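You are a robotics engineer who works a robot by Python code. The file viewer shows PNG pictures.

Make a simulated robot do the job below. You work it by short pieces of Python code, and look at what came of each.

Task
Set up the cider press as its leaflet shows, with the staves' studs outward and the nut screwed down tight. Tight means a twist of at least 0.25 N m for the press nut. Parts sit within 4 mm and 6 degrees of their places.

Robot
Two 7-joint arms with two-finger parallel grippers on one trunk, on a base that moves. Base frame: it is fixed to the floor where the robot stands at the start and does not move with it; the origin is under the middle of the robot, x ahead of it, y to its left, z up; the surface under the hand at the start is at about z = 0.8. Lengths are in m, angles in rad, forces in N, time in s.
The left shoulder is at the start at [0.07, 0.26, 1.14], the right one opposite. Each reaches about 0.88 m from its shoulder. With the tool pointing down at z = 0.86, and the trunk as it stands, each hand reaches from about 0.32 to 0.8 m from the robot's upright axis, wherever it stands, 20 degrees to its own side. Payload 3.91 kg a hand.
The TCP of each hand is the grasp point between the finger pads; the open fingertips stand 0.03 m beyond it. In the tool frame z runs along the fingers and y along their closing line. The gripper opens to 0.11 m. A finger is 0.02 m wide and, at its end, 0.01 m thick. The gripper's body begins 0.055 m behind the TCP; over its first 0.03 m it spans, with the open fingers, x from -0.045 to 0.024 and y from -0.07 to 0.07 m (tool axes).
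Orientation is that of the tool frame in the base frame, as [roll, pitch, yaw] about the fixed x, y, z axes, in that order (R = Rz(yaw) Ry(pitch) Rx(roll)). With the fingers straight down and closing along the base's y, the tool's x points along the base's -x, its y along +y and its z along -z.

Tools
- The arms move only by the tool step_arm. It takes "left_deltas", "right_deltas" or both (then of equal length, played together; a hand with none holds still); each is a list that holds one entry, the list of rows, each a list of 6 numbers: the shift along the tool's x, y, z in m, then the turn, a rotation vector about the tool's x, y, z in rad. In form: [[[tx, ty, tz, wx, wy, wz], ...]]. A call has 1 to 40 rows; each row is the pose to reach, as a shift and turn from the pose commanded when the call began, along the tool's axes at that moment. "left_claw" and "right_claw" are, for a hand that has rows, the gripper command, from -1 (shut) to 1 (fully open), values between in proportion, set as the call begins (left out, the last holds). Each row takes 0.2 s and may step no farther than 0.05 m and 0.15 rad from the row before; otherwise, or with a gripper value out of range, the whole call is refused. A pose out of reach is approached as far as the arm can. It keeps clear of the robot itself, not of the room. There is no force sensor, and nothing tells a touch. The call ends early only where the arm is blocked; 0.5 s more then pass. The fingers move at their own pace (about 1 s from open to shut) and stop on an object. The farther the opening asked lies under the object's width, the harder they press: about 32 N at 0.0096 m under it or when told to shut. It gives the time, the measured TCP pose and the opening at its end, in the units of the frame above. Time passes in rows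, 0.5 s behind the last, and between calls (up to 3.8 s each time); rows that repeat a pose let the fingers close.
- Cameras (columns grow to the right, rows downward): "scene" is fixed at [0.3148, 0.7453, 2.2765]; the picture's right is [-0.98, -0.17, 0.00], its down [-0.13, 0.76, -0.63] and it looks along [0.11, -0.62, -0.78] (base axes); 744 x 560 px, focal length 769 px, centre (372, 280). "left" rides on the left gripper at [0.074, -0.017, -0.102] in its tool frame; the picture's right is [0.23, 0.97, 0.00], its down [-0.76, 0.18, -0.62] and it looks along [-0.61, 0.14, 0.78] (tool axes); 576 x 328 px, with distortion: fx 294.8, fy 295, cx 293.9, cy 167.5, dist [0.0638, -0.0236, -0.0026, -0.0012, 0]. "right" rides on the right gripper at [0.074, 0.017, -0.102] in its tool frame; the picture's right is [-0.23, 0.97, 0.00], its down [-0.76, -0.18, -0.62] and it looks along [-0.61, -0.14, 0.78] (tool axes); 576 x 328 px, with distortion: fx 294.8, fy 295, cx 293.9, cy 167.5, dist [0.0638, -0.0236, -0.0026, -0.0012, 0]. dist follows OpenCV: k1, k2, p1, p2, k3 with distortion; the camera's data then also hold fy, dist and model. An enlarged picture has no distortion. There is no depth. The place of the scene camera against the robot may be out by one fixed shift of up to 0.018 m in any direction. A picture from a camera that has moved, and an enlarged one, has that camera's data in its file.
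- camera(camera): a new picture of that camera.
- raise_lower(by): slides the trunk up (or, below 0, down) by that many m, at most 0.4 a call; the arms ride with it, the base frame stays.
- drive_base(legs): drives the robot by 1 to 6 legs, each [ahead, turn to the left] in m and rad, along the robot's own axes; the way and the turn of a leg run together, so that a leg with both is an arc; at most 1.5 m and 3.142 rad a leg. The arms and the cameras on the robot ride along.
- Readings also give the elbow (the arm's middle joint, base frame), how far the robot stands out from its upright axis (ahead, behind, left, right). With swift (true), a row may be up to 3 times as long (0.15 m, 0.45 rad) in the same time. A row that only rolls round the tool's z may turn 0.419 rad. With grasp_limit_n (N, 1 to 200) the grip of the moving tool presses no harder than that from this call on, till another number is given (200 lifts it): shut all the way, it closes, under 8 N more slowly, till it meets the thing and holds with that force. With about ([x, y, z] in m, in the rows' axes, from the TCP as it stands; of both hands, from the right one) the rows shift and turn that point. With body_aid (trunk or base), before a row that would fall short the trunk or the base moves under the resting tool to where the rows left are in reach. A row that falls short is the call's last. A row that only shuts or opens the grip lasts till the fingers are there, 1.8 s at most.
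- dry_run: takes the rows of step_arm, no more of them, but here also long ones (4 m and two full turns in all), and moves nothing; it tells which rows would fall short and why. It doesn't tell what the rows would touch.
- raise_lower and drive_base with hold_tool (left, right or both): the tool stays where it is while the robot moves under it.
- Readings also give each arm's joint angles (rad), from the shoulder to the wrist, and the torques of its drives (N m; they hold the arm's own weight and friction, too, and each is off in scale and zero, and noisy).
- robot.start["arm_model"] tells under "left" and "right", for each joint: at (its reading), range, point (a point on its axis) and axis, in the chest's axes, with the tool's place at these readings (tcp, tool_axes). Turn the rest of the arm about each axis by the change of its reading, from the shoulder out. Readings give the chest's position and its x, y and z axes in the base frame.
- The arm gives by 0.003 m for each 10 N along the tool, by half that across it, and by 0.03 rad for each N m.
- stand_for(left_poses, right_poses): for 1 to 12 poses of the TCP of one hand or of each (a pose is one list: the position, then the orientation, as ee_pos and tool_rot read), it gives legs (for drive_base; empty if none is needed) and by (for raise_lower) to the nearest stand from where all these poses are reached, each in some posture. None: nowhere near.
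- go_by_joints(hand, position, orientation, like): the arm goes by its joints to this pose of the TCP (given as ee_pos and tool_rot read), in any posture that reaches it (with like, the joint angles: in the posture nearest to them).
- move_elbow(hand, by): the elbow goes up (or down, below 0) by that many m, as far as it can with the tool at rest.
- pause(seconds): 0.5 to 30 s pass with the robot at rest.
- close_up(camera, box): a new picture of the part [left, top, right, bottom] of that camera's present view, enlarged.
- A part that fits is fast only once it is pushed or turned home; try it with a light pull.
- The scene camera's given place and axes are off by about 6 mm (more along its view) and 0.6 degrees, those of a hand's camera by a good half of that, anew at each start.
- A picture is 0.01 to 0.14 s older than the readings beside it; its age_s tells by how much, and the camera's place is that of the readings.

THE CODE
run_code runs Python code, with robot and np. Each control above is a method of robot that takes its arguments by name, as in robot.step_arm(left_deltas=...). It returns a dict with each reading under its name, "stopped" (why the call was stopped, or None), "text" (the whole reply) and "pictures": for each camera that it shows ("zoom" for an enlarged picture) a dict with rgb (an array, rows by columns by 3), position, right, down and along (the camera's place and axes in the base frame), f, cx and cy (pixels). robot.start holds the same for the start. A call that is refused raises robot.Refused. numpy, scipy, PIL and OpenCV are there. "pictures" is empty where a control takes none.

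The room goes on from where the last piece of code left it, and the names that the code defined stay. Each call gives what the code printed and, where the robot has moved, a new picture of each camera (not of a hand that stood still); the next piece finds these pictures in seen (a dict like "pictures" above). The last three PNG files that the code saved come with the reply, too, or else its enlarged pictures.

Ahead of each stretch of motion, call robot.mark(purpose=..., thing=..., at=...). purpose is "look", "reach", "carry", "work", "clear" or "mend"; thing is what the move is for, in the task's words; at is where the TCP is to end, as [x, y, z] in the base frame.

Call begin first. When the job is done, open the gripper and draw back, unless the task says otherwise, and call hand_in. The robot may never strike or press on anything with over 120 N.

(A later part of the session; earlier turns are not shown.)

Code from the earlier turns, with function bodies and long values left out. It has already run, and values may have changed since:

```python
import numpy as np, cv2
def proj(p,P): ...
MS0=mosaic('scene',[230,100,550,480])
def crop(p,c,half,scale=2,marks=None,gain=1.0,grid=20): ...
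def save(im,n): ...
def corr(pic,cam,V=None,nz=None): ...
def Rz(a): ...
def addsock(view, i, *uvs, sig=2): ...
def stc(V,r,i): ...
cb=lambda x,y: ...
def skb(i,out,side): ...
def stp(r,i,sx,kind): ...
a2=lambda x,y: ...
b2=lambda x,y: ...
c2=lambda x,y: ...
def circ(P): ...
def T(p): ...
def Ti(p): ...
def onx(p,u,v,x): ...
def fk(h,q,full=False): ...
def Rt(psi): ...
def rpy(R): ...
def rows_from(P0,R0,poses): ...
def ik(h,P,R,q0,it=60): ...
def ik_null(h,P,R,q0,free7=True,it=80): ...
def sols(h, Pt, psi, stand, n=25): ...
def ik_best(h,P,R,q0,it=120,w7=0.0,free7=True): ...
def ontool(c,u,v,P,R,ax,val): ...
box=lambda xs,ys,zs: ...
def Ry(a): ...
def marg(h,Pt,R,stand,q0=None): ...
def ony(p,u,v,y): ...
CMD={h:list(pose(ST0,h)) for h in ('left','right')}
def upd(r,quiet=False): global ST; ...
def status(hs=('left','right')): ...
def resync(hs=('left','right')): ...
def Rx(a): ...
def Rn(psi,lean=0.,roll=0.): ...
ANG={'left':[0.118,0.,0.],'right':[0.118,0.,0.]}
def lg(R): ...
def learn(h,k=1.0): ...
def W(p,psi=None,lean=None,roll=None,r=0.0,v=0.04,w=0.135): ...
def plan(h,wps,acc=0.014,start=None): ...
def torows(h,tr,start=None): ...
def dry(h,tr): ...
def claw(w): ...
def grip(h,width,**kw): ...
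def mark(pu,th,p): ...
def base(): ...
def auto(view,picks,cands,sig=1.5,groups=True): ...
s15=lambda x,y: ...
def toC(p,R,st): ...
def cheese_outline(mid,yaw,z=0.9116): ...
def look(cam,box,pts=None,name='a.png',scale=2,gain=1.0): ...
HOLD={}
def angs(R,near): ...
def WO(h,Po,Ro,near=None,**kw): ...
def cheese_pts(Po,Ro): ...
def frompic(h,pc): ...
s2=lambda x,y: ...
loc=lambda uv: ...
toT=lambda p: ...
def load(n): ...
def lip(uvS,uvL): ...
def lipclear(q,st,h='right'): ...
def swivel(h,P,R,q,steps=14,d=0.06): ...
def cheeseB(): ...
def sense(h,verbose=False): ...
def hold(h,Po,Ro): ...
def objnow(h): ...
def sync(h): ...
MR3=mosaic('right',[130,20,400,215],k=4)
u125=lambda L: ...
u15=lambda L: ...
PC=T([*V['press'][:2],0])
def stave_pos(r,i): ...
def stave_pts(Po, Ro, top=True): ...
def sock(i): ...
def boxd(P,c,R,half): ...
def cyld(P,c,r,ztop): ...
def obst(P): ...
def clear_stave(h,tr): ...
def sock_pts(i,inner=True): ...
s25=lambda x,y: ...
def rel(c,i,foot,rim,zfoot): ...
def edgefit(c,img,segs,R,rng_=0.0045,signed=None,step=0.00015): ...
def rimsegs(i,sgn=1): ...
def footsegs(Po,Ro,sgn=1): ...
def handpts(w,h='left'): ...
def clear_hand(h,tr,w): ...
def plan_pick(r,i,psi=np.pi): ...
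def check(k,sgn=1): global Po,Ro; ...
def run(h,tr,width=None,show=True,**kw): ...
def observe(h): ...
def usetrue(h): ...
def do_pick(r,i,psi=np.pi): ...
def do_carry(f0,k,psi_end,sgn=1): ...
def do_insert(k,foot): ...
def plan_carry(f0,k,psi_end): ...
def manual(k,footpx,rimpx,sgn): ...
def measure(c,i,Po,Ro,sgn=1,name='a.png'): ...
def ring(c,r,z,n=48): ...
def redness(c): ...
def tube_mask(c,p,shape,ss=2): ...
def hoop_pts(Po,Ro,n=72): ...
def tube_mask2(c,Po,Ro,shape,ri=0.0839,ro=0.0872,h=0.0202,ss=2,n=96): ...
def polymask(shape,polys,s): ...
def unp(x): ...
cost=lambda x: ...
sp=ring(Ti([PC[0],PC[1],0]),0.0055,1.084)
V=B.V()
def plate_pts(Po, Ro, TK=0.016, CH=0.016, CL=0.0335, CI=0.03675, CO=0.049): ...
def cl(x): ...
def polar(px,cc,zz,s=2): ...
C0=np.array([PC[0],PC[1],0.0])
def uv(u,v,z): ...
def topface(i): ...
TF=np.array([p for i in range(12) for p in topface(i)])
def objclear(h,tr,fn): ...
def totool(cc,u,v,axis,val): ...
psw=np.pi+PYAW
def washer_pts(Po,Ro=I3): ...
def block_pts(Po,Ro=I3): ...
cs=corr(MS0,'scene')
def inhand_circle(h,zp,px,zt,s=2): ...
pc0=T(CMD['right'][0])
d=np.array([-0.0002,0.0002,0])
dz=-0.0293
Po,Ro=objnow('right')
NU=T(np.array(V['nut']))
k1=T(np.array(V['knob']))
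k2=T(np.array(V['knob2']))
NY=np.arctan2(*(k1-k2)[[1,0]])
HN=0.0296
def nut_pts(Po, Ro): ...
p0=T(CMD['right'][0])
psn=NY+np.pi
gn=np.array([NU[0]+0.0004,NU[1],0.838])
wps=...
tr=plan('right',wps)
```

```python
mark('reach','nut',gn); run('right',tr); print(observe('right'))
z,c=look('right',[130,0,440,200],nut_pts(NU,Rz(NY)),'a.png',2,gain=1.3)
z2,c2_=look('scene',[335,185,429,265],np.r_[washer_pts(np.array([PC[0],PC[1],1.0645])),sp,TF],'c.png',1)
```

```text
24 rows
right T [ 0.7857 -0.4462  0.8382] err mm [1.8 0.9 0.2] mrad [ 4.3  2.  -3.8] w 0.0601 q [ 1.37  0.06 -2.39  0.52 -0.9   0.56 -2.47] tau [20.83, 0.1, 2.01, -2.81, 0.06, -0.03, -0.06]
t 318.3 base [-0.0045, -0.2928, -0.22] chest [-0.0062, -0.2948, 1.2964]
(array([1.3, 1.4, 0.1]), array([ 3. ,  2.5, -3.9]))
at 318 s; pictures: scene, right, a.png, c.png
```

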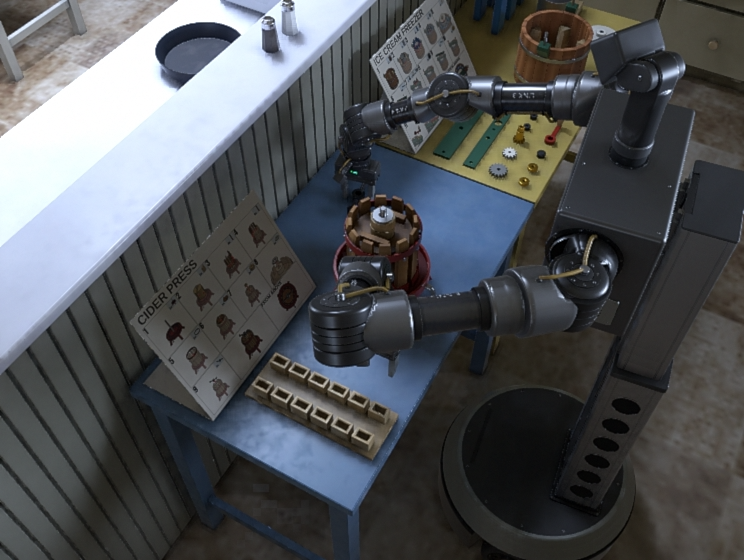

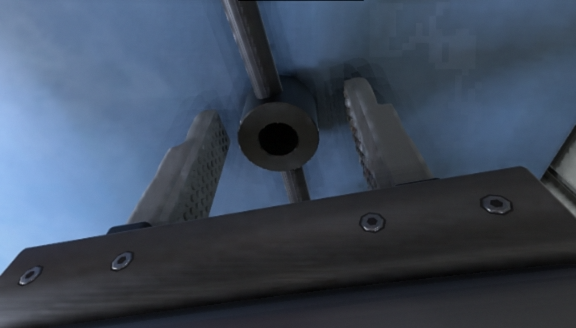

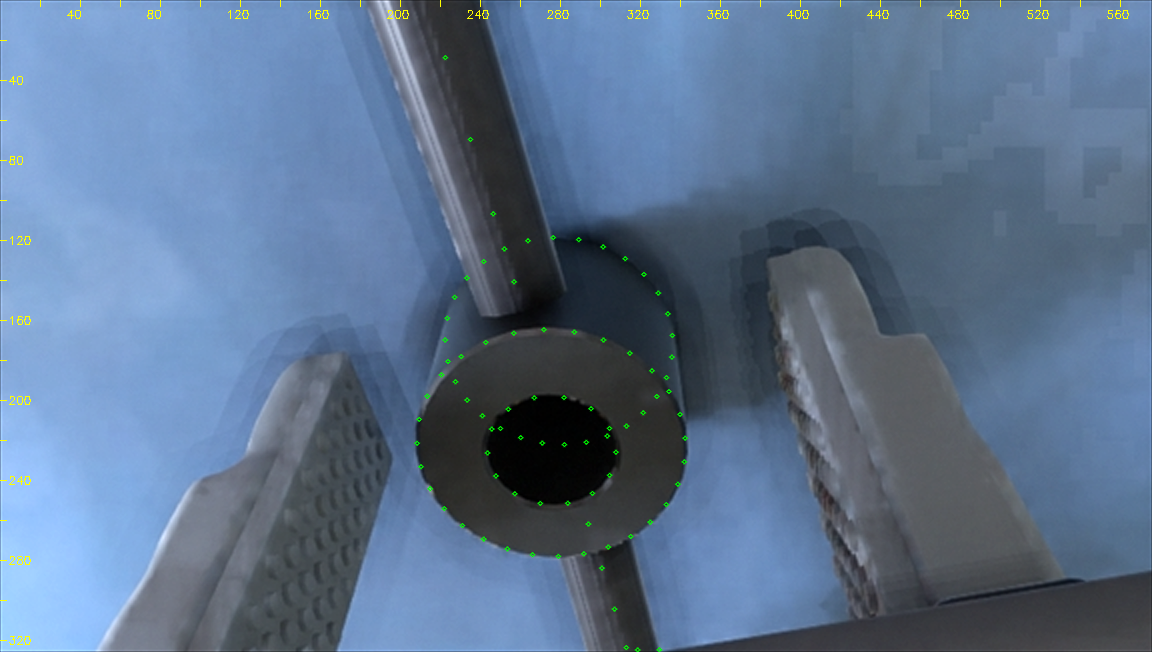

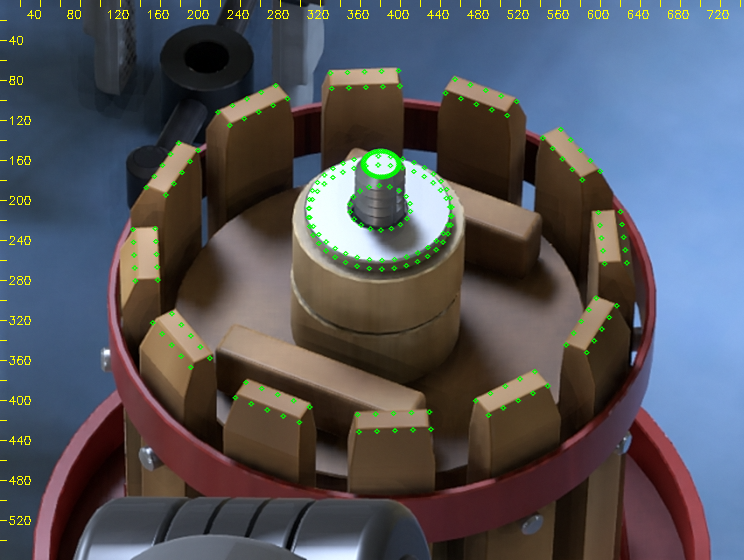

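```python
pc0=T(CMD['right'][0]); tr=plan('right',[W(pc0+[-0.0013,-0.0012,0],v=0.004)],acc=0.01); tr=tr[-1:]*2
run('right',tr,width=0.022)
z,c=look('right',[200,70,370,190],None,'a.png',2,gain=1.6)
```

```text
2 rows
right T [ 0.7829 -0.4489  0.8383] err mm [-0.2  0.   0.3] mrad [4.2 1.  5.2] w 0.0358 q [ 1.38  0.08 -2.38  0.54 -0.9   0.55 -2.48] tau [21.1, 0.66, 2.53, -2.71, -0.17, 0.05, -0.08]
t 318.9 base [-0.0045, -0.2928, -0.22] chest [-0.0063, -0.295, 1.2964]
at 319 s; pictures: scene, right, a.png
```

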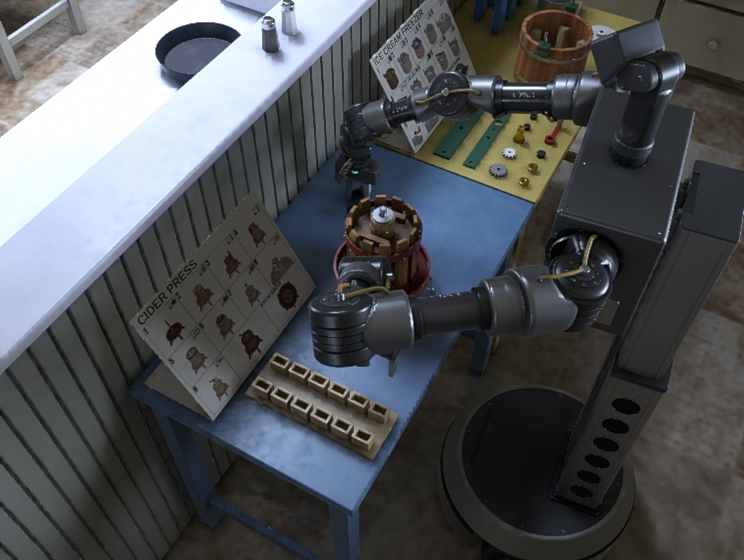

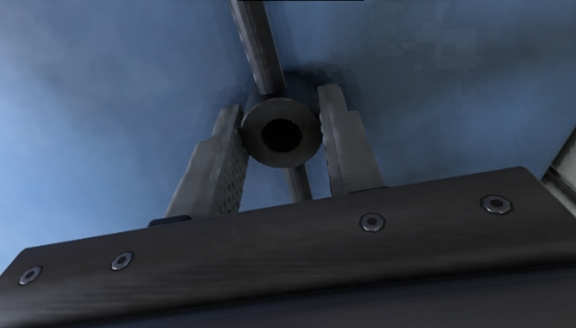

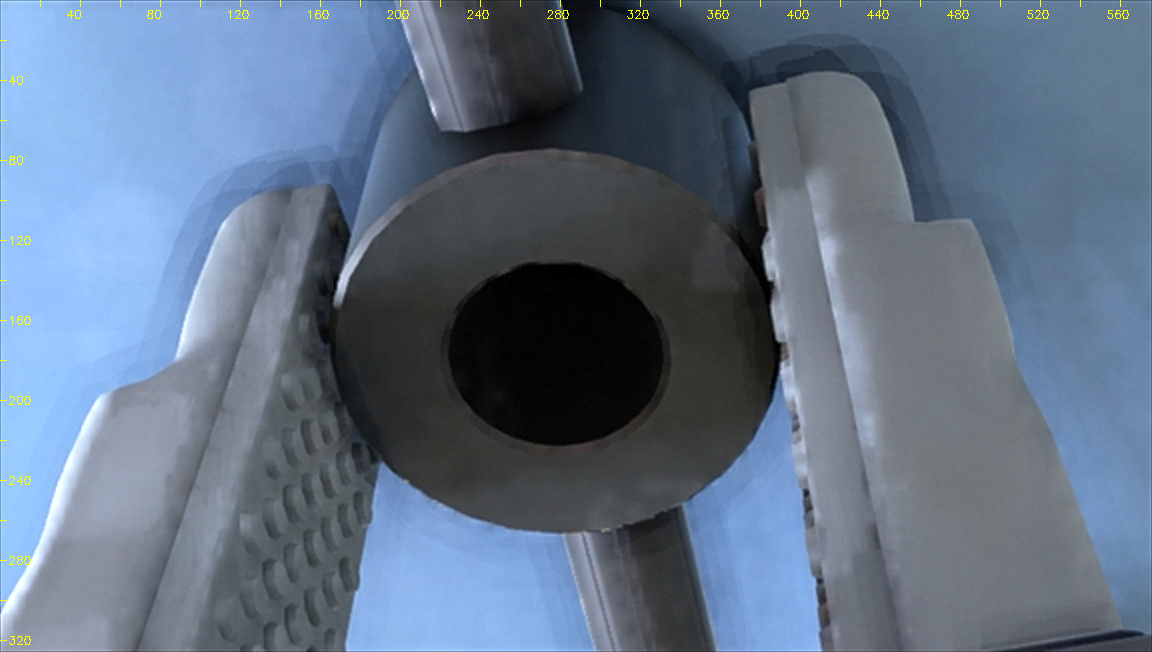

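```python
hc=inhand_circle('right',z,[(334,345),(395,213),(552,148),(715,215),(777,350),(712,490),(580,532),(400,480)],0.0086); print(hc)
print(inhand_circle('right',z,[(448,355),(555,264),(664,355),(556,445),(480,291),(632,291),(632,418),(480,418)],0.0089))
hold('right',NU,Rz(NY)); print(HOLD['right'])
HOLD['right']=(np.array([hc[0][0],hc[0][1],0.0086]),Rz(np.arctan2(HOLD['right'][1][1,0],HOLD['right'][1][0,0]))@np.diag([1.,-1,-1]))
usetrue('right'); p0=T(CMD['right'][0]); print(p0,np.degrees(ANG['right']))
def WN(psi,ztop,dxy=(0,0),**kw):
    R=Rn(psi); P=Ti(np.array([PC[0]+dxy[0],PC[1]+dxy[1],ztop]))-R@HOLD['right'][0]; return W(T(P),psi,0,0,**kw)
PS0=np.radians(345)
wps=[W(p0+[0,0,0.04],r=0.02,v=0.02),W([0.755,-0.42,1.10],np.radians(290),0,0,r=0.09),WN(np.radians(330),1.142,(0.07,-0.085),r=0.05),WN(PS0,1.142,r=0.015,v=0.035),WN(PS0,1.084+HN+0.006,v=0.01)]
tr=plan('right',wps); print(len(tr),dry('right',tr)); oc=objclear('right',tr,nut_pts); ch=clear_hand('right',tr,0.036); print(oc,ch)
```

```text
(array([-0.0002,  0.0001,  0.0179]), array([-0.13, -0.22,  0.46, -0.14, -0.31,  0.41, -0.24,  0.18]))
(array([-0.0001,  0.    ,  0.0086]), array([ 0.07, -0.02,  0.08, -0.02, -0.13,  0.07, -0.13,  0.07]))
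pic-reading [1.1 1.2 0.1] [-0.7 -1.1  1.1]
(array([0.0005, 0.0007, 0.0087]), array([[ 1.    ,  0.0057,  0.0035],
       [ 0.0057, -1.    , -0.0011],
       [ 0.0035,  0.0012, -1.    ]]))
[ 0.7833 -0.4486  0.838 ] [281.0161   0.0394   0.0211]
18 every row is in reach
[('tray', 0.123), ('tray', 0.123), ('tray', 0.12), ('tray', 0.112), ('tray', 0.11), ('tray', 0.121), ('s10', 0.123), ('s10', 0.103), ('s10', 0.078), ('s10', 0.06), ('s10', 0.054), ('s10', 0.062), ('spindle', 0.046), ('spindle', 0.04), ('spindle', 0.029), ('spindle', 0.026), ('spindle', 0.016), ('spindle', 0.011)] [('tray', 0.108), ('tray', 0.115), ('tray', 0.127), ('s11', 0.129), ('s11', 0.121), ('s11', 0.122), ('s11', 0.132), ('s11', 0.144), ('s10', 0.137), ('s10', 0.116), ('s10', 0.093), ('s11', 0.075), ('s11', 0.068), ('spindle', 0.055), ('spindle', 0.038), ('spindle', 0.035), ('spindle', 0.023), ('spindle', 0.017)]
at 319 s; pictures: scene
```

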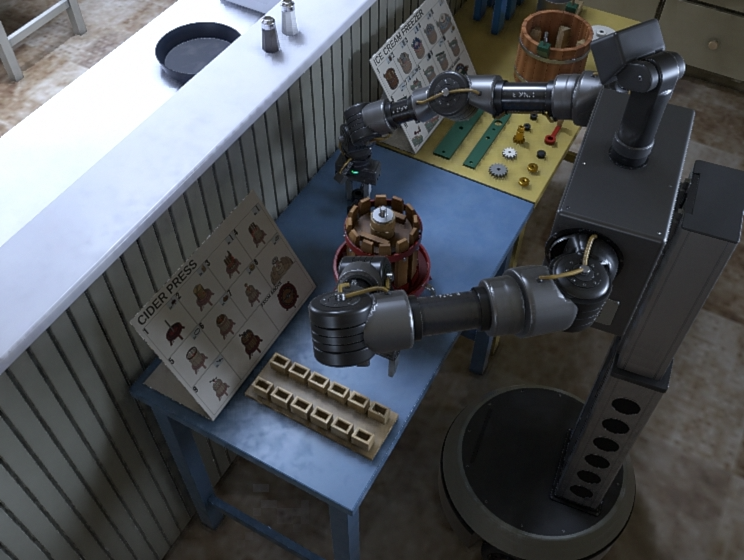

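```python
mark('carry','nut',[PC[0],PC[1],1.118]); run('right',tr); print(observe('right'))
Po,Ro=objnow('right'); print(Po,lg(Ro@Rz(PS0-np.pi).T))
z,c=look('right',[170,20,400,190],np.r_[nut_pts(Po,Ro),sp,washer_pts(np.array([PC[0],PC[1],1.0645])),block_pts(np.array([PC[0],PC[1],1.0595]))],'a.png',2,gain=1.3)
z2,c2_=look('scene',[345,175,425,235],np.r_[nut_pts(Po,Ro),sp,washer_pts(np.array([PC[0],PC[1],1.0645]))],'c.png',2,gain=1.3)
```

```text
18 rows
right T [ 0.5853 -0.2129  1.1277] err mm [-0.3 -0.4 -0.5] mrad [ 2.1 -5.1  0.2] w 0.0355 q [ 2.05 -0.05 -1.96  1.6  -1.14  0.46 -2.67] tau [16.74, 3.84, 7.9, -2.76, 0.14, 0.02, -0.07]
t 323.0 base [-0.0045, -0.2928, -0.22] chest [-0.0062, -0.2943, 1.2964]
(array([ 0.6, -0.8, -0.2]), array([ 3.9, -4.1,  0.7]))
[ 0.5863 -0.2131  1.1194] [ 0.0039 -0.0041 -0.005 ]
at 323 s; pictures: scene, right, a.png, c.png
```

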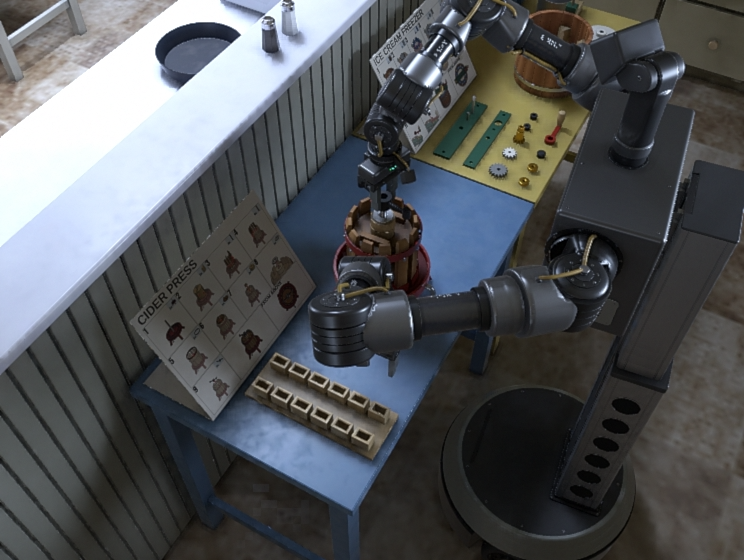

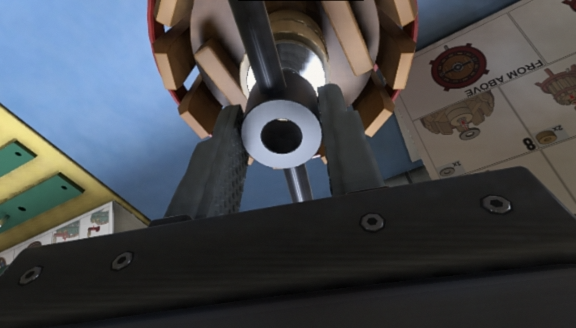

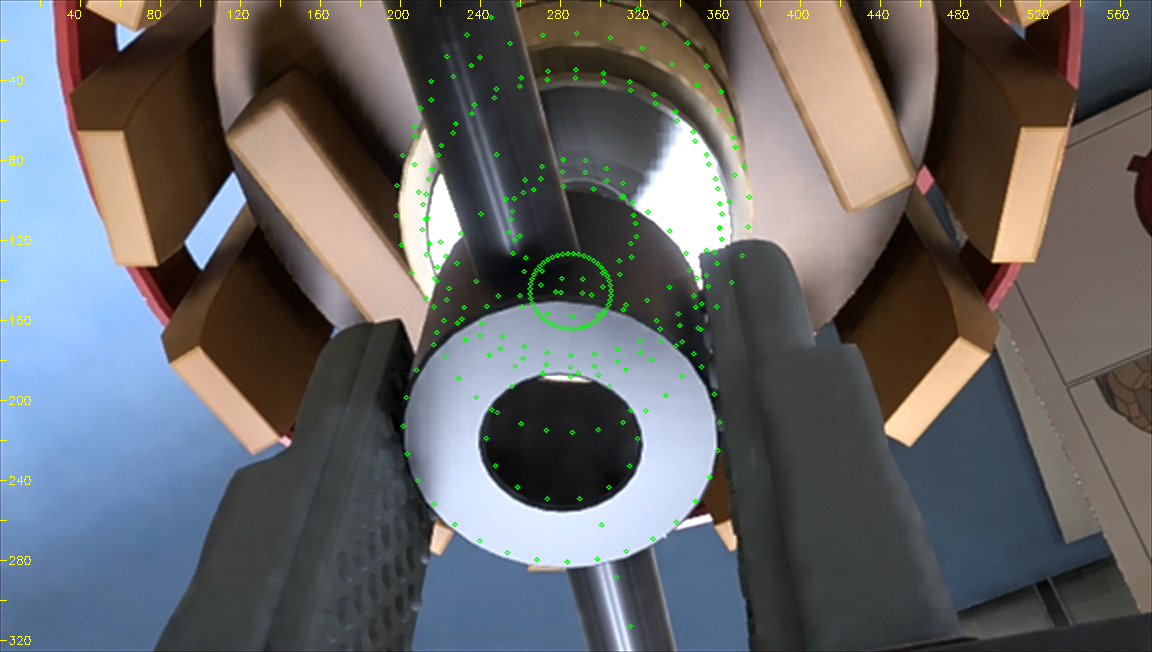

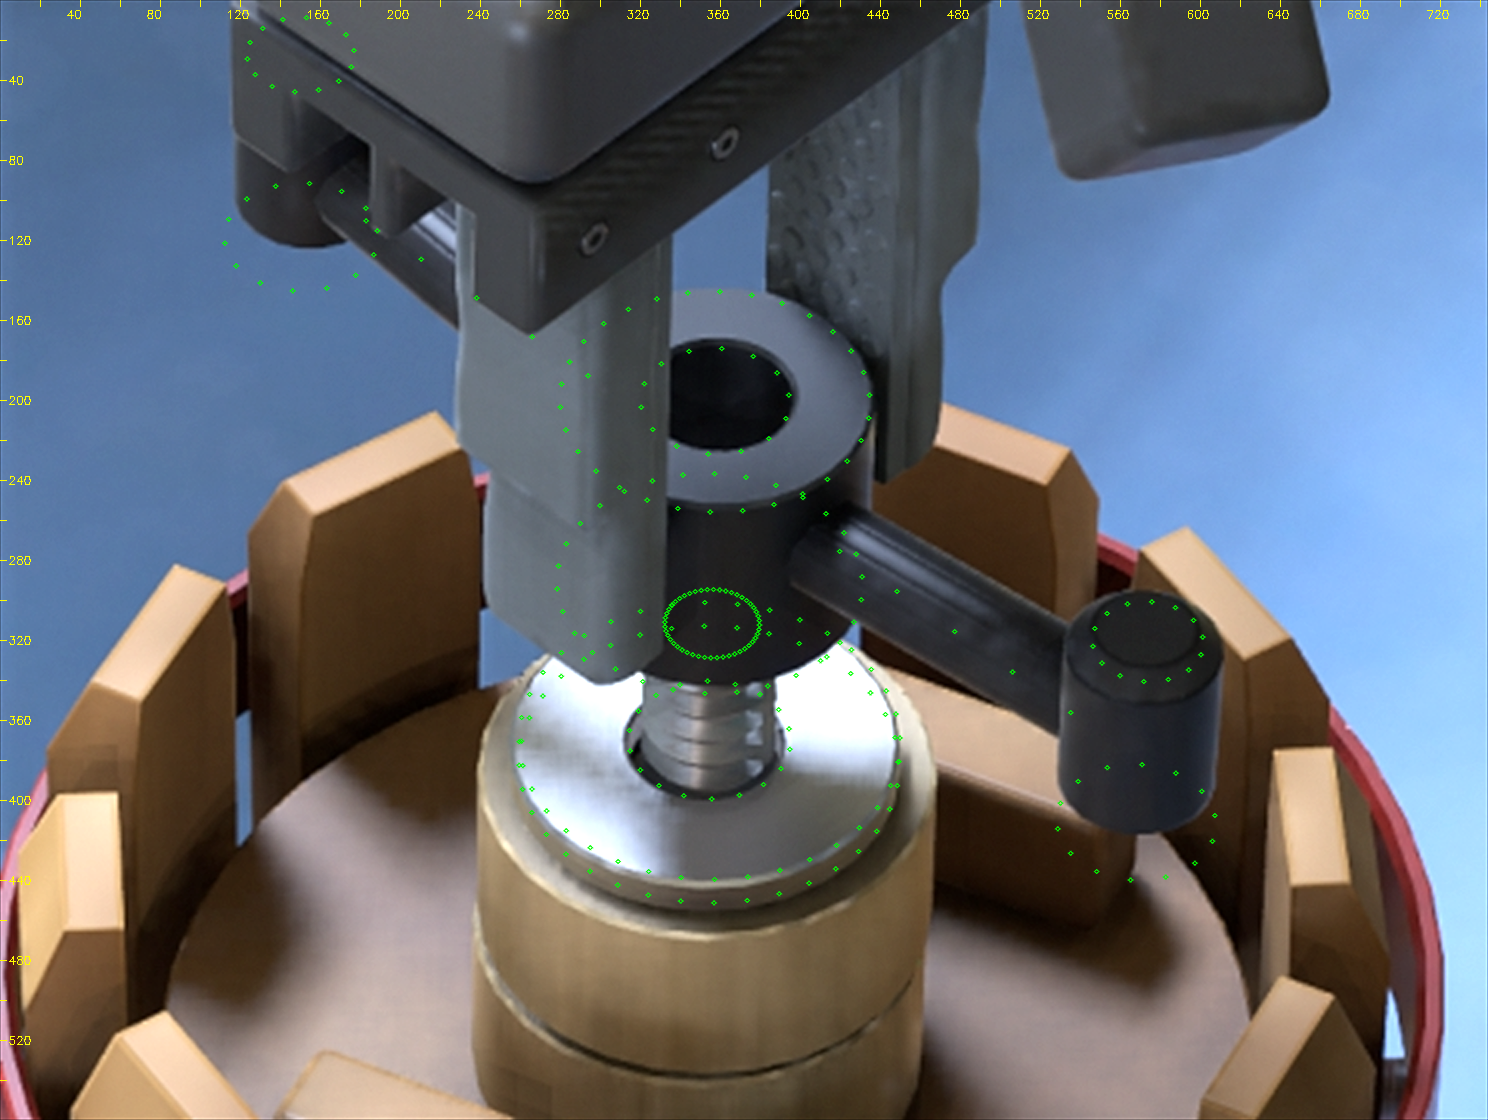

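```python
pc0=T(CMD['right'][0]); print(pc0); d=np.array([0.0001,0.0010,0])
wps=[W(pc0+d+[0,0,-0.004],r=0.001,v=0.004),W(pc0+d+[0,0,-0.0118],v=0.003)]
tr=plan('right',wps,acc=0.005); run('right',tr)
Po,Ro=objnow('right'); print(Po,lg(Ro@Rz(PS0-np.pi).T))
z,c=look('right',[170,20,400,190],None,'a.png',1,gain=1.3)
z2,c2_=look('scene',[345,175,425,235],np.r_[nut_pts(Po,Ro),sp],'c.png',2,gain=1.3)
```

```text
[ 0.5855 -0.2124  1.1282]
5 rows
right T [ 0.585  -0.2142  1.1186] err mm [-1.4 -2.5  2.2] mrad [ 1.6 -2.3  0.2] w 0.0355 q [ 2.03 -0.06 -1.97  1.6  -1.13  0.45 -2.67] tau [14.7, 2.11, 7.42, -1.97, 0.72, 0.04, -0.08]
t 324.2 base [-0.0045, -0.2928, -0.22] chest [-0.0064, -0.295, 1.2965]
[ 0.5856 -0.2129  1.1095] [ 0.0014 -0.0017 -0.0059]
at 324 s; pictures: scene, right, a.png, c.png
```

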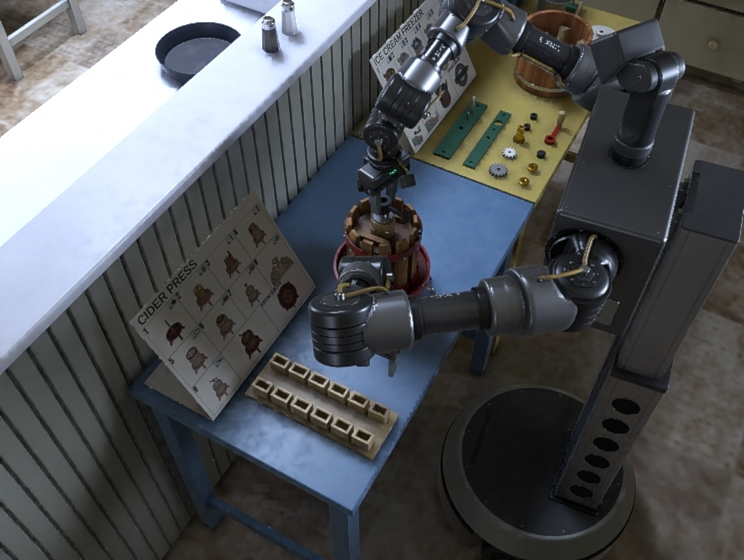

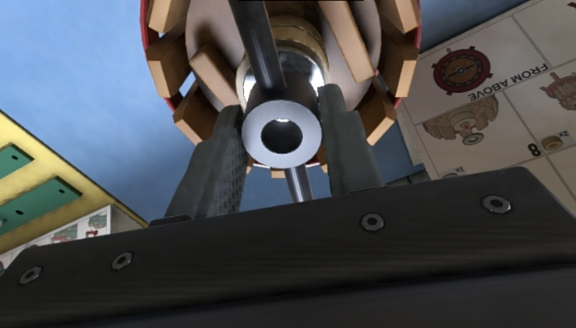

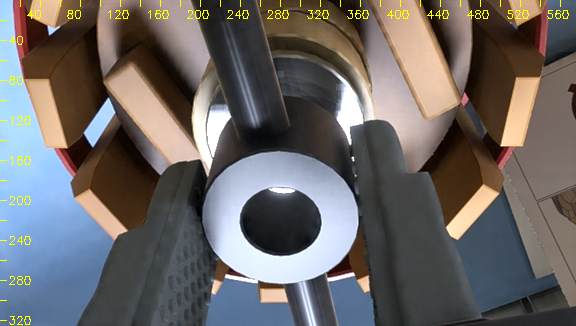

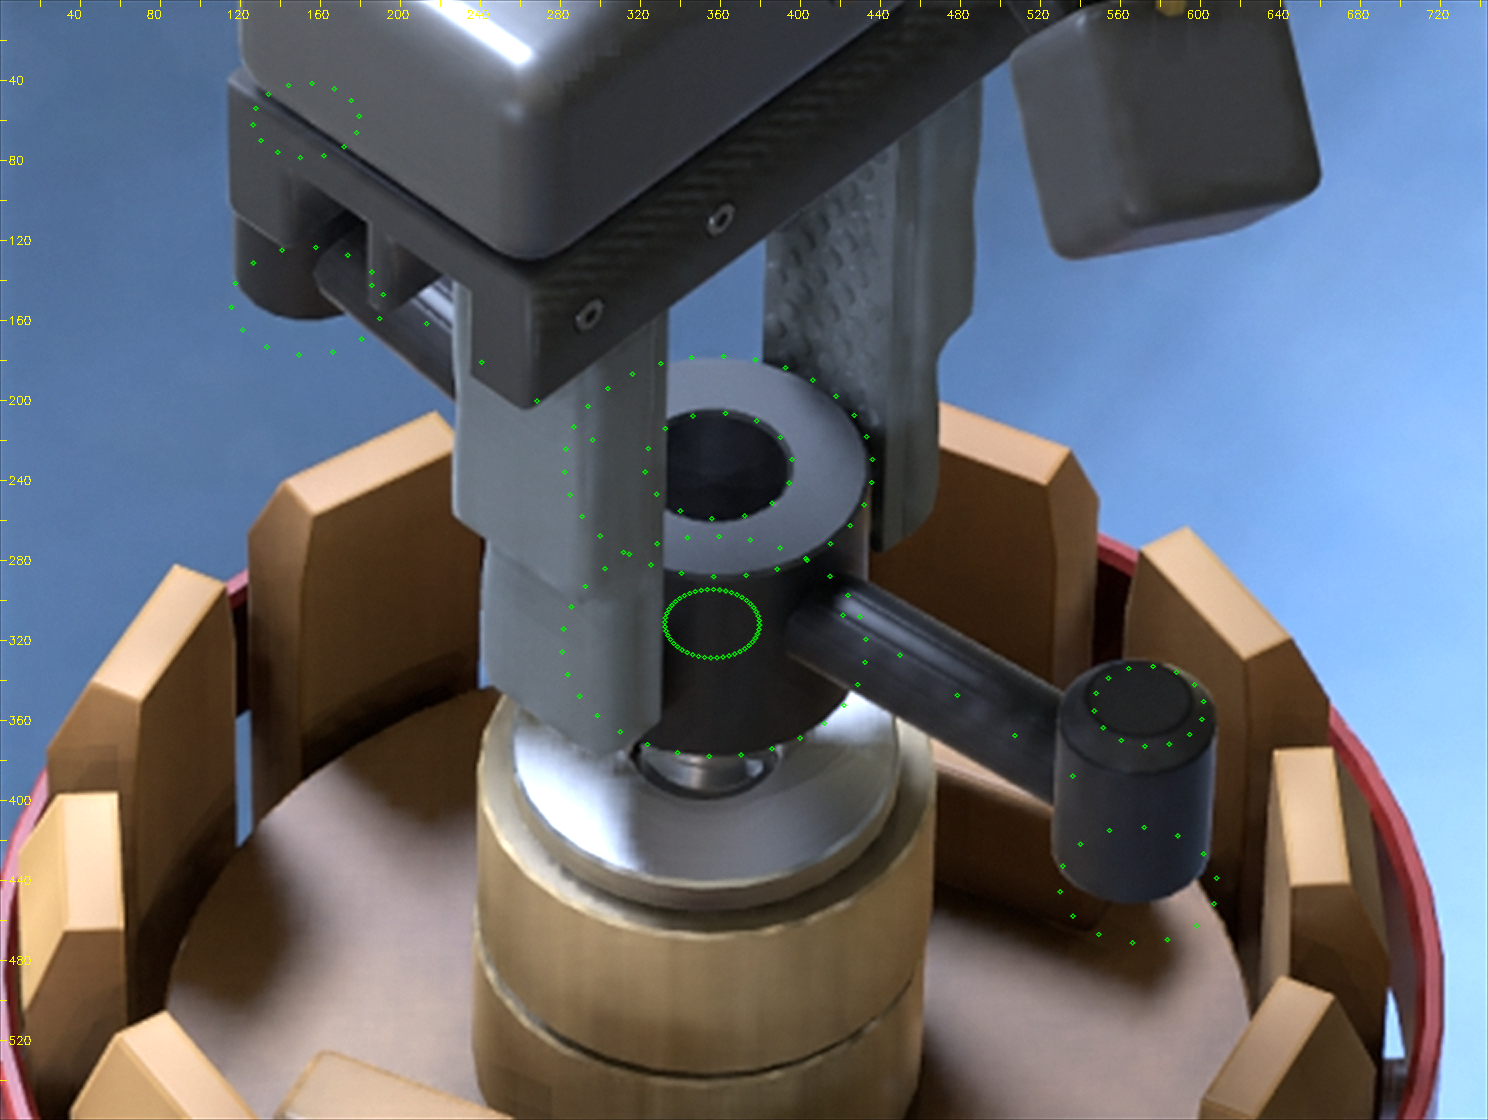

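```python
def twist(dpsi,dz,step=0.25,dxy=(0,0),ramp=2,h='right'):
    n=int(np.ceil(abs(dpsi)/step))+ramp; w=np.ones(n)
    for i in range(ramp): w[i]=w[-1-i]=(i+1)/(ramp+1)
    s=np.cumsum(w)/w.sum(); P0_,R0_=CMD[h]; a=ANG[h]
    return [(P0_+Ti(np.array([dxy[0],dxy[1],0]))*min(1,3*t)+np.array([0,0,dz*t]),R0_@Rz(-dpsi*t),[a[0]+dpsi*t,a[1],a[2]]) for t in s]
tr=twist(np.radians(-315),-0.0035,0.27,dxy=(0,-0.0006)); print(len(tr),np.round(torows('right',tr)[::4],4)); print(dry('right',tr))
```

```text
23 [[-0.     -0.      0.0001  0.      0.      0.0873]
 [-0.0001 -0.0003  0.0007  0.      0.      1.0472]
 [-0.0002 -0.0006  0.0013  0.      0.      2.0944]
 [-0.0002 -0.0006  0.002   0.      0.      3.1416]
 [-0.0002 -0.0006  0.0027  0.      0.      4.1888]
 [-0.0002 -0.0006  0.0033 -0.     -0.      5.236 ]]
every row is in reach
at 324 s; pictures: scene
```

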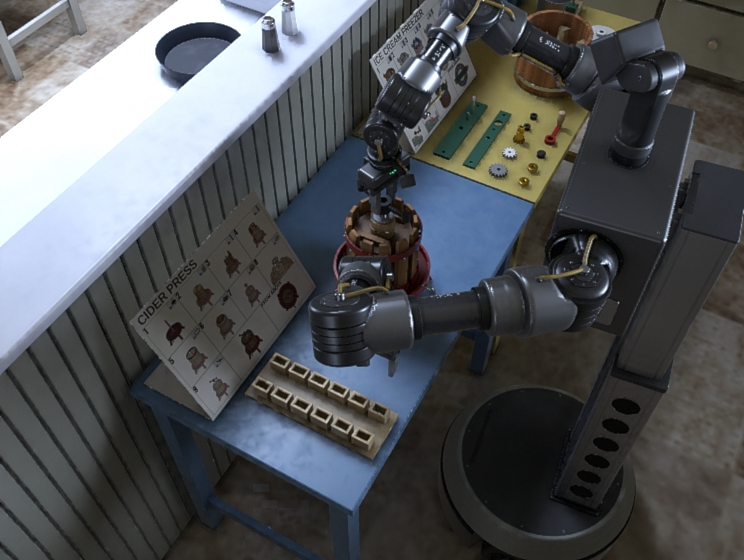

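```python
mark('work','nut',T(tr[-1][0]))
try:
    run('right',tr)
except robot.Refused as e:
    print('refused',e)
Po,Ro=objnow('right'); print(Po,lg(Ro))
z,c=look('right',[170,20,400,190],None,'a.png',1,gain=1.3)
z2,c2_=look('scene',[345,175,425,235],np.r_[nut_pts(Po,Ro),sp],'c.png',2,gain=1.3)
```

```text
23 rows
right T [ 0.585  -0.2125  1.1153] err mm [-0.7 -0.3  2.4] mrad [ 1.  -1.9 -1. ] w 0.0355 q [ 1.96 -0.04 -1.85  1.57 -1.28  0.38  2.77] tau [15.25, 3.61, 7.74, -1.33, 0.28, -0.03, -0.12]
t 329.2 base [-0.0045, -0.2928, -0.22] chest [-0.0067, -0.2944, 1.2924]
[ 0.5863 -0.212   1.1062] [ 0.0027  0.0006 -2.6247]
at 329 s; pictures: scene, right, a.png, c.png
```

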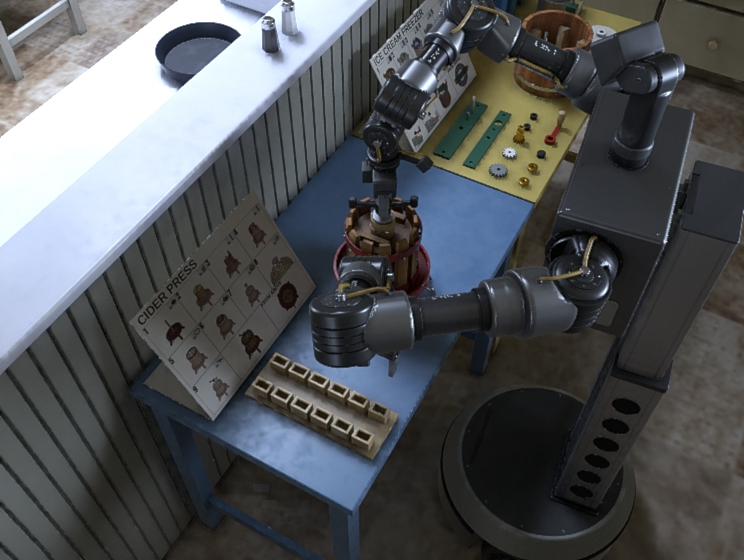

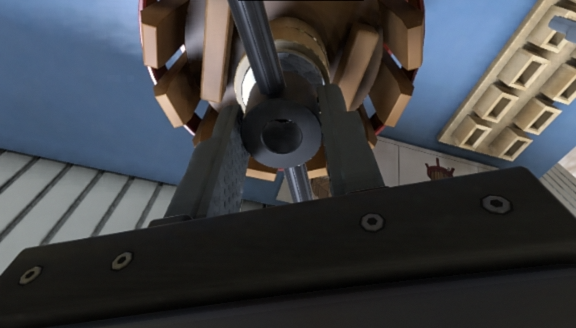

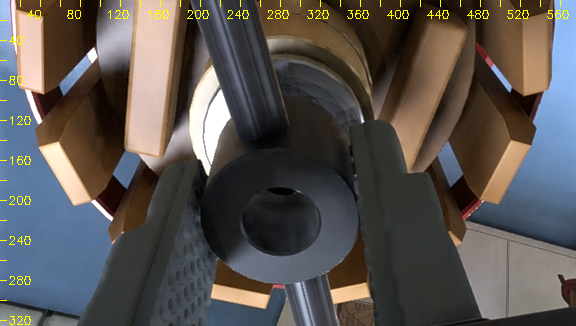

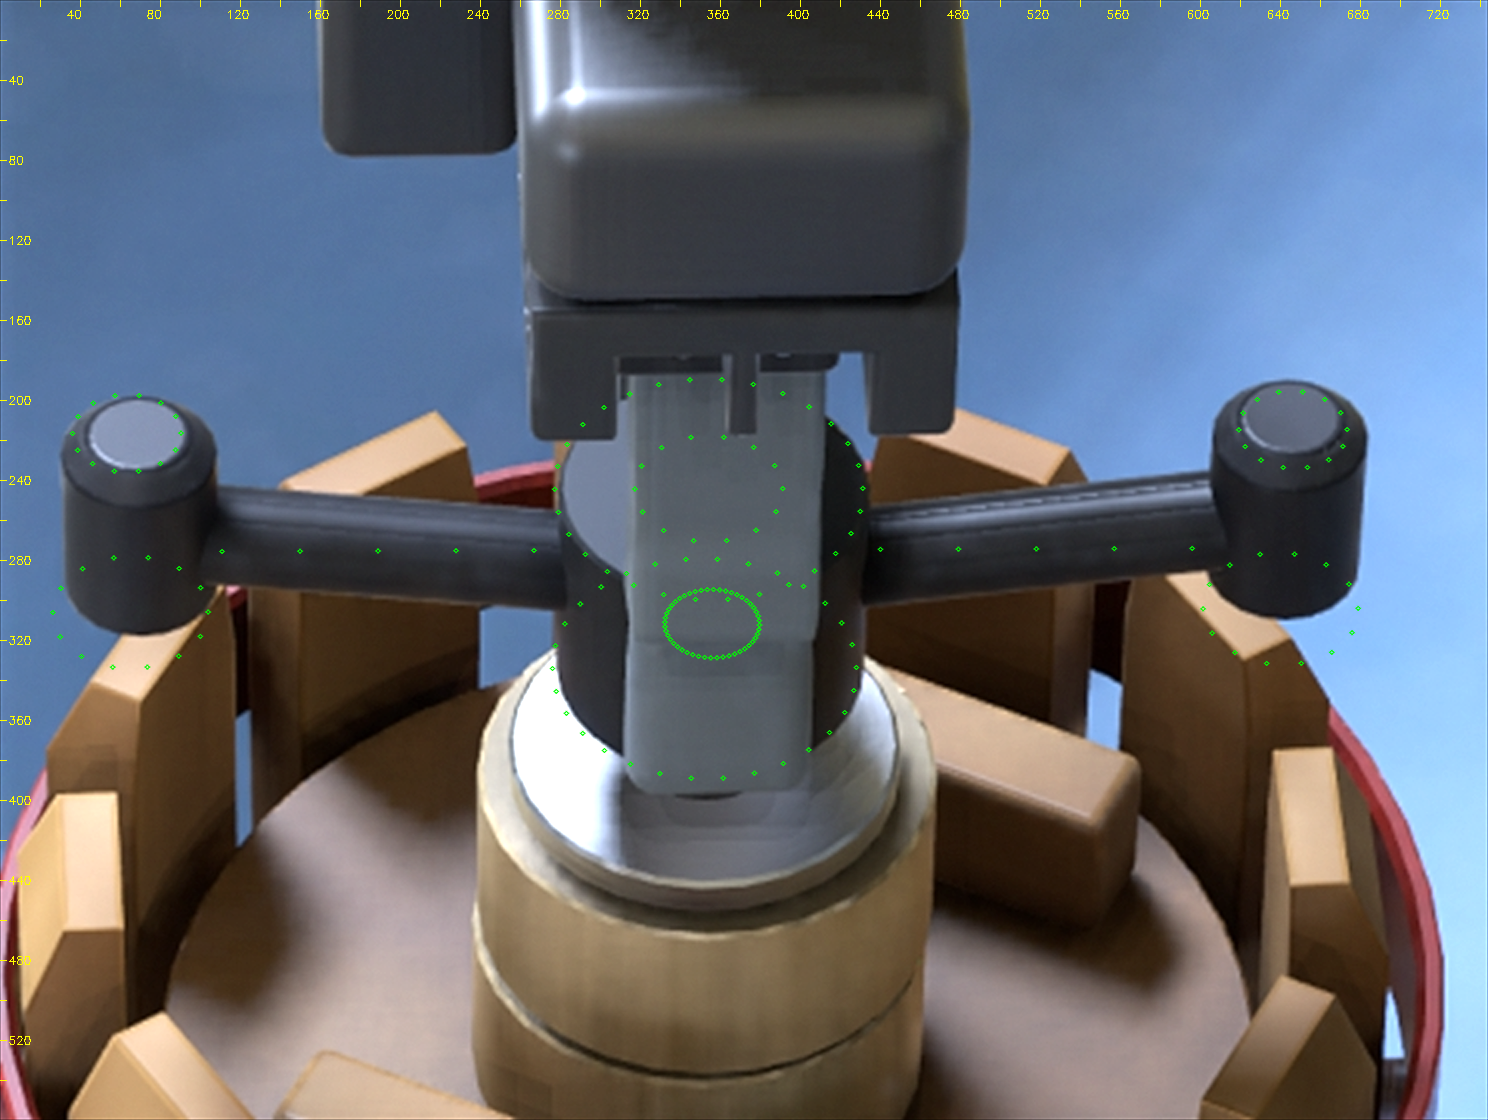

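```python
pc0=T(CMD['right'][0]); print(pc0)
tr=plan('right',[W(pc0+[0,0,0.002],v=0.004)],acc=0.01)[-1:]*2
tr=tr+plan('right',[W([pc0[0],pc0[1],1.147],v=0.014)],acc=0.01,start=tr[-1])
mark('work','nut',[pc0[0],pc0[1],1.147]); run('right',tr,width=0.05)
def nutz(px,cc,s=2):   # height of a point on the press axis seen at pixel px
    zs=np.linspace(1.05,1.13,801); uvs=proj(cc,np.array([Ti(C0+[0,0,t]) for t in zs])); i=np.argmin(np.abs(uvs[:,1]-px[1]/s)); return round(zs[i],4),(uvs[i,0]*s-px[0]).round(1)
z2,c2_=look('scene',[345,175,425,235],None,'c.png',2,gain=1.3)
print(nutz((718,464.5),c2_),nutz((713,424),c2_))
```

```text
[ 0.5856 -0.212   1.1129]
6 rows
right T [ 0.5838 -0.212   1.1467] err mm [-1.6  0.6 -0.3] mrad [ 0.9 -1.9 -3. ] w 0.0496 q [ 2.05 -0.04 -1.88  1.57 -1.25  0.48  2.78] tau [15.78, 3.37, 7.53, -2.16, -0.04, 0.05, -0.08]
t 330.7 base [-0.0045, -0.2928, -0.22] chest [-0.0054, -0.2936, 1.2925]
(np.float64(1.11), np.float64(-3.4)) (np.float64(1.1165), np.float64(2.5))
at 331 s; pictures: scene, right, c.png
```

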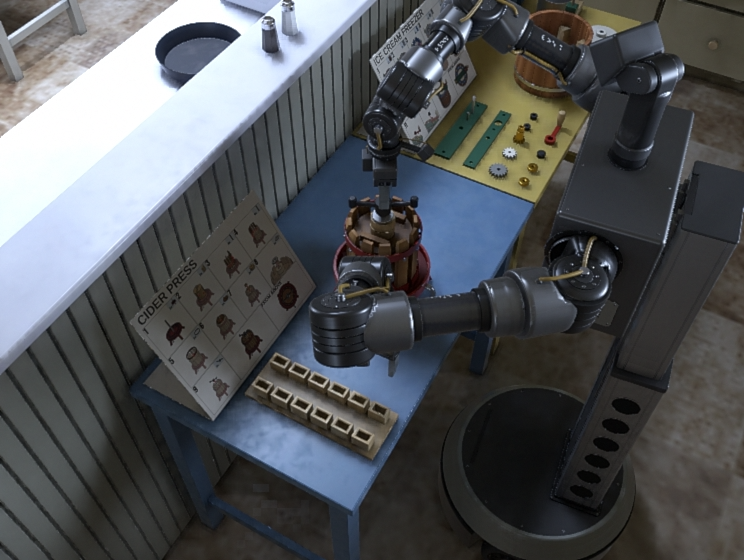

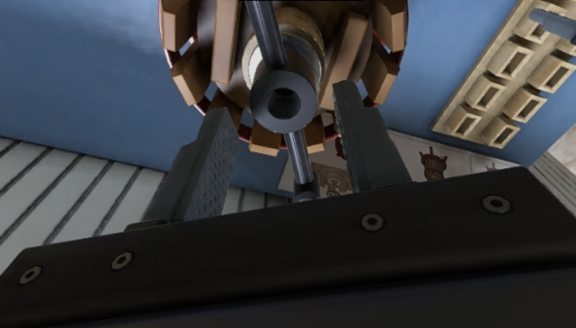

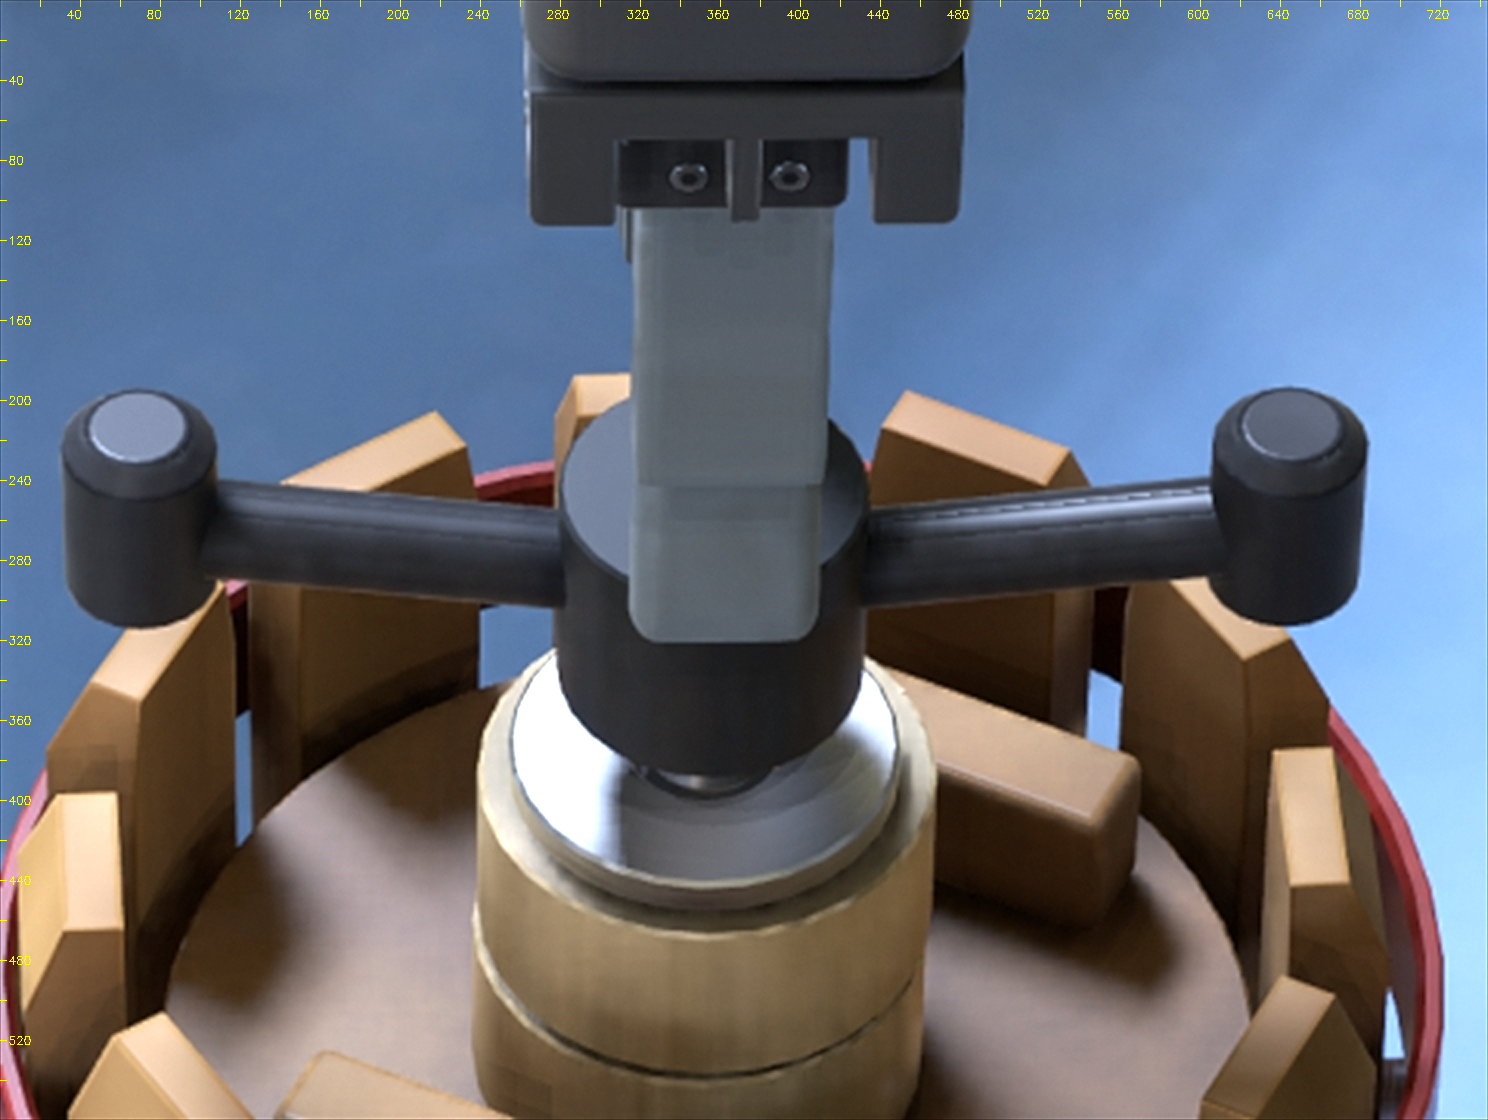

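```python
RC=0.041; LEAD=0.004
P_,R_=sense('right'); off=T(P_)-T(CMD['right'][0]); print(off)
usetrue('right'); print(T(CMD['right'][0]),np.degrees(ANG['right']))
def crank_pose(azd,psi,r=RC,zlift=0.0):
    turned=max(0,55-azd)/360
    a=np.radians(azd); return (Ti(C0+[r*np.cos(a),r*np.sin(a),1.119-LEAD*turned+zlift]),Rn(psi),[psi,0,0])
psi=ANG['right'][0]; tr=[]
for azd,r_,zl in [(185,0.008,0.028),(180,0.021,0.028),(170,0.034,0.028),(156,0.041,0.027),(138,0.041,0.020),(118,0.041,0.009),(96,0.041,0.002),(75,0.041,0),(55,0.041,0),(33,0.041,0),(7,0.041,0)]:
    psi+=0.135; tr.append(crank_pose(azd,psi,r_,zl))
azd=7
for st in [30]*20+[27,22,15,8]:
    azd-=st; psi+=0.135; tr.append(crank_pose(azd,psi))
print(len(tr),azd,55-azd,np.degrees(psi)); print(dry('right',tr))
rows=np.array(torows('right',tr)); print(np.linalg.norm(np.diff(rows[:,:3],axis=0),axis=1).max())
```

```text
[-0.001  -0.0001 -0.0008]
[ 0.5857 -0.2122  1.147 ] [30.0079 -0.0632 -0.0145]
35 -665 720 300.73046807294116
every row is in reach
0.021225779222158923
at 331 s; pictures: scene
```

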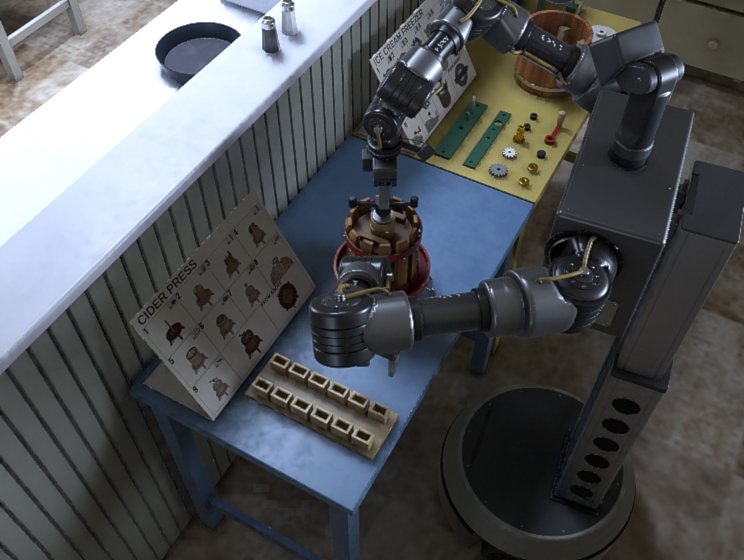

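```python
tr=tr[:11]; psi=tr[-1][2][0]; azd=7
for st in [30]*13+[27,22,13]:
    azd-=st; psi+=0.135; tr.append(crank_pose(azd,psi))
print(len(tr),azd,55-azd,np.degrees(psi))
mark('work','nut',T(tr[-1][0])); run('right',tr,width=0.0)
z,c=look('right',[0,0,576,328],None,'a.png',1,gain=1.3)
z2,c2_=look('scene',[345,175,425,235],None,'c.png',2,gain=1.3)
```

```text
27 -445 500 238.85102619881235
27 rows
right T [ 0.5887 -0.2541  1.113 ] err mm [-0.9 -0.6 -0.4] mrad [-1.4 -2.4  3.9] w 0.0001 q [ 2.18 -0.03 -2.22  1.74 -0.83  0.5  -0.72] tau [15.43, 3.63, 5.76, -2.88, 0.11, 0.05, -0.1]
t 336.4 base [-0.0045, -0.2928, -0.22] chest [-0.0075, -0.2946, 1.2921]
at 336 s; pictures: scene, right, a.png, c.png
```

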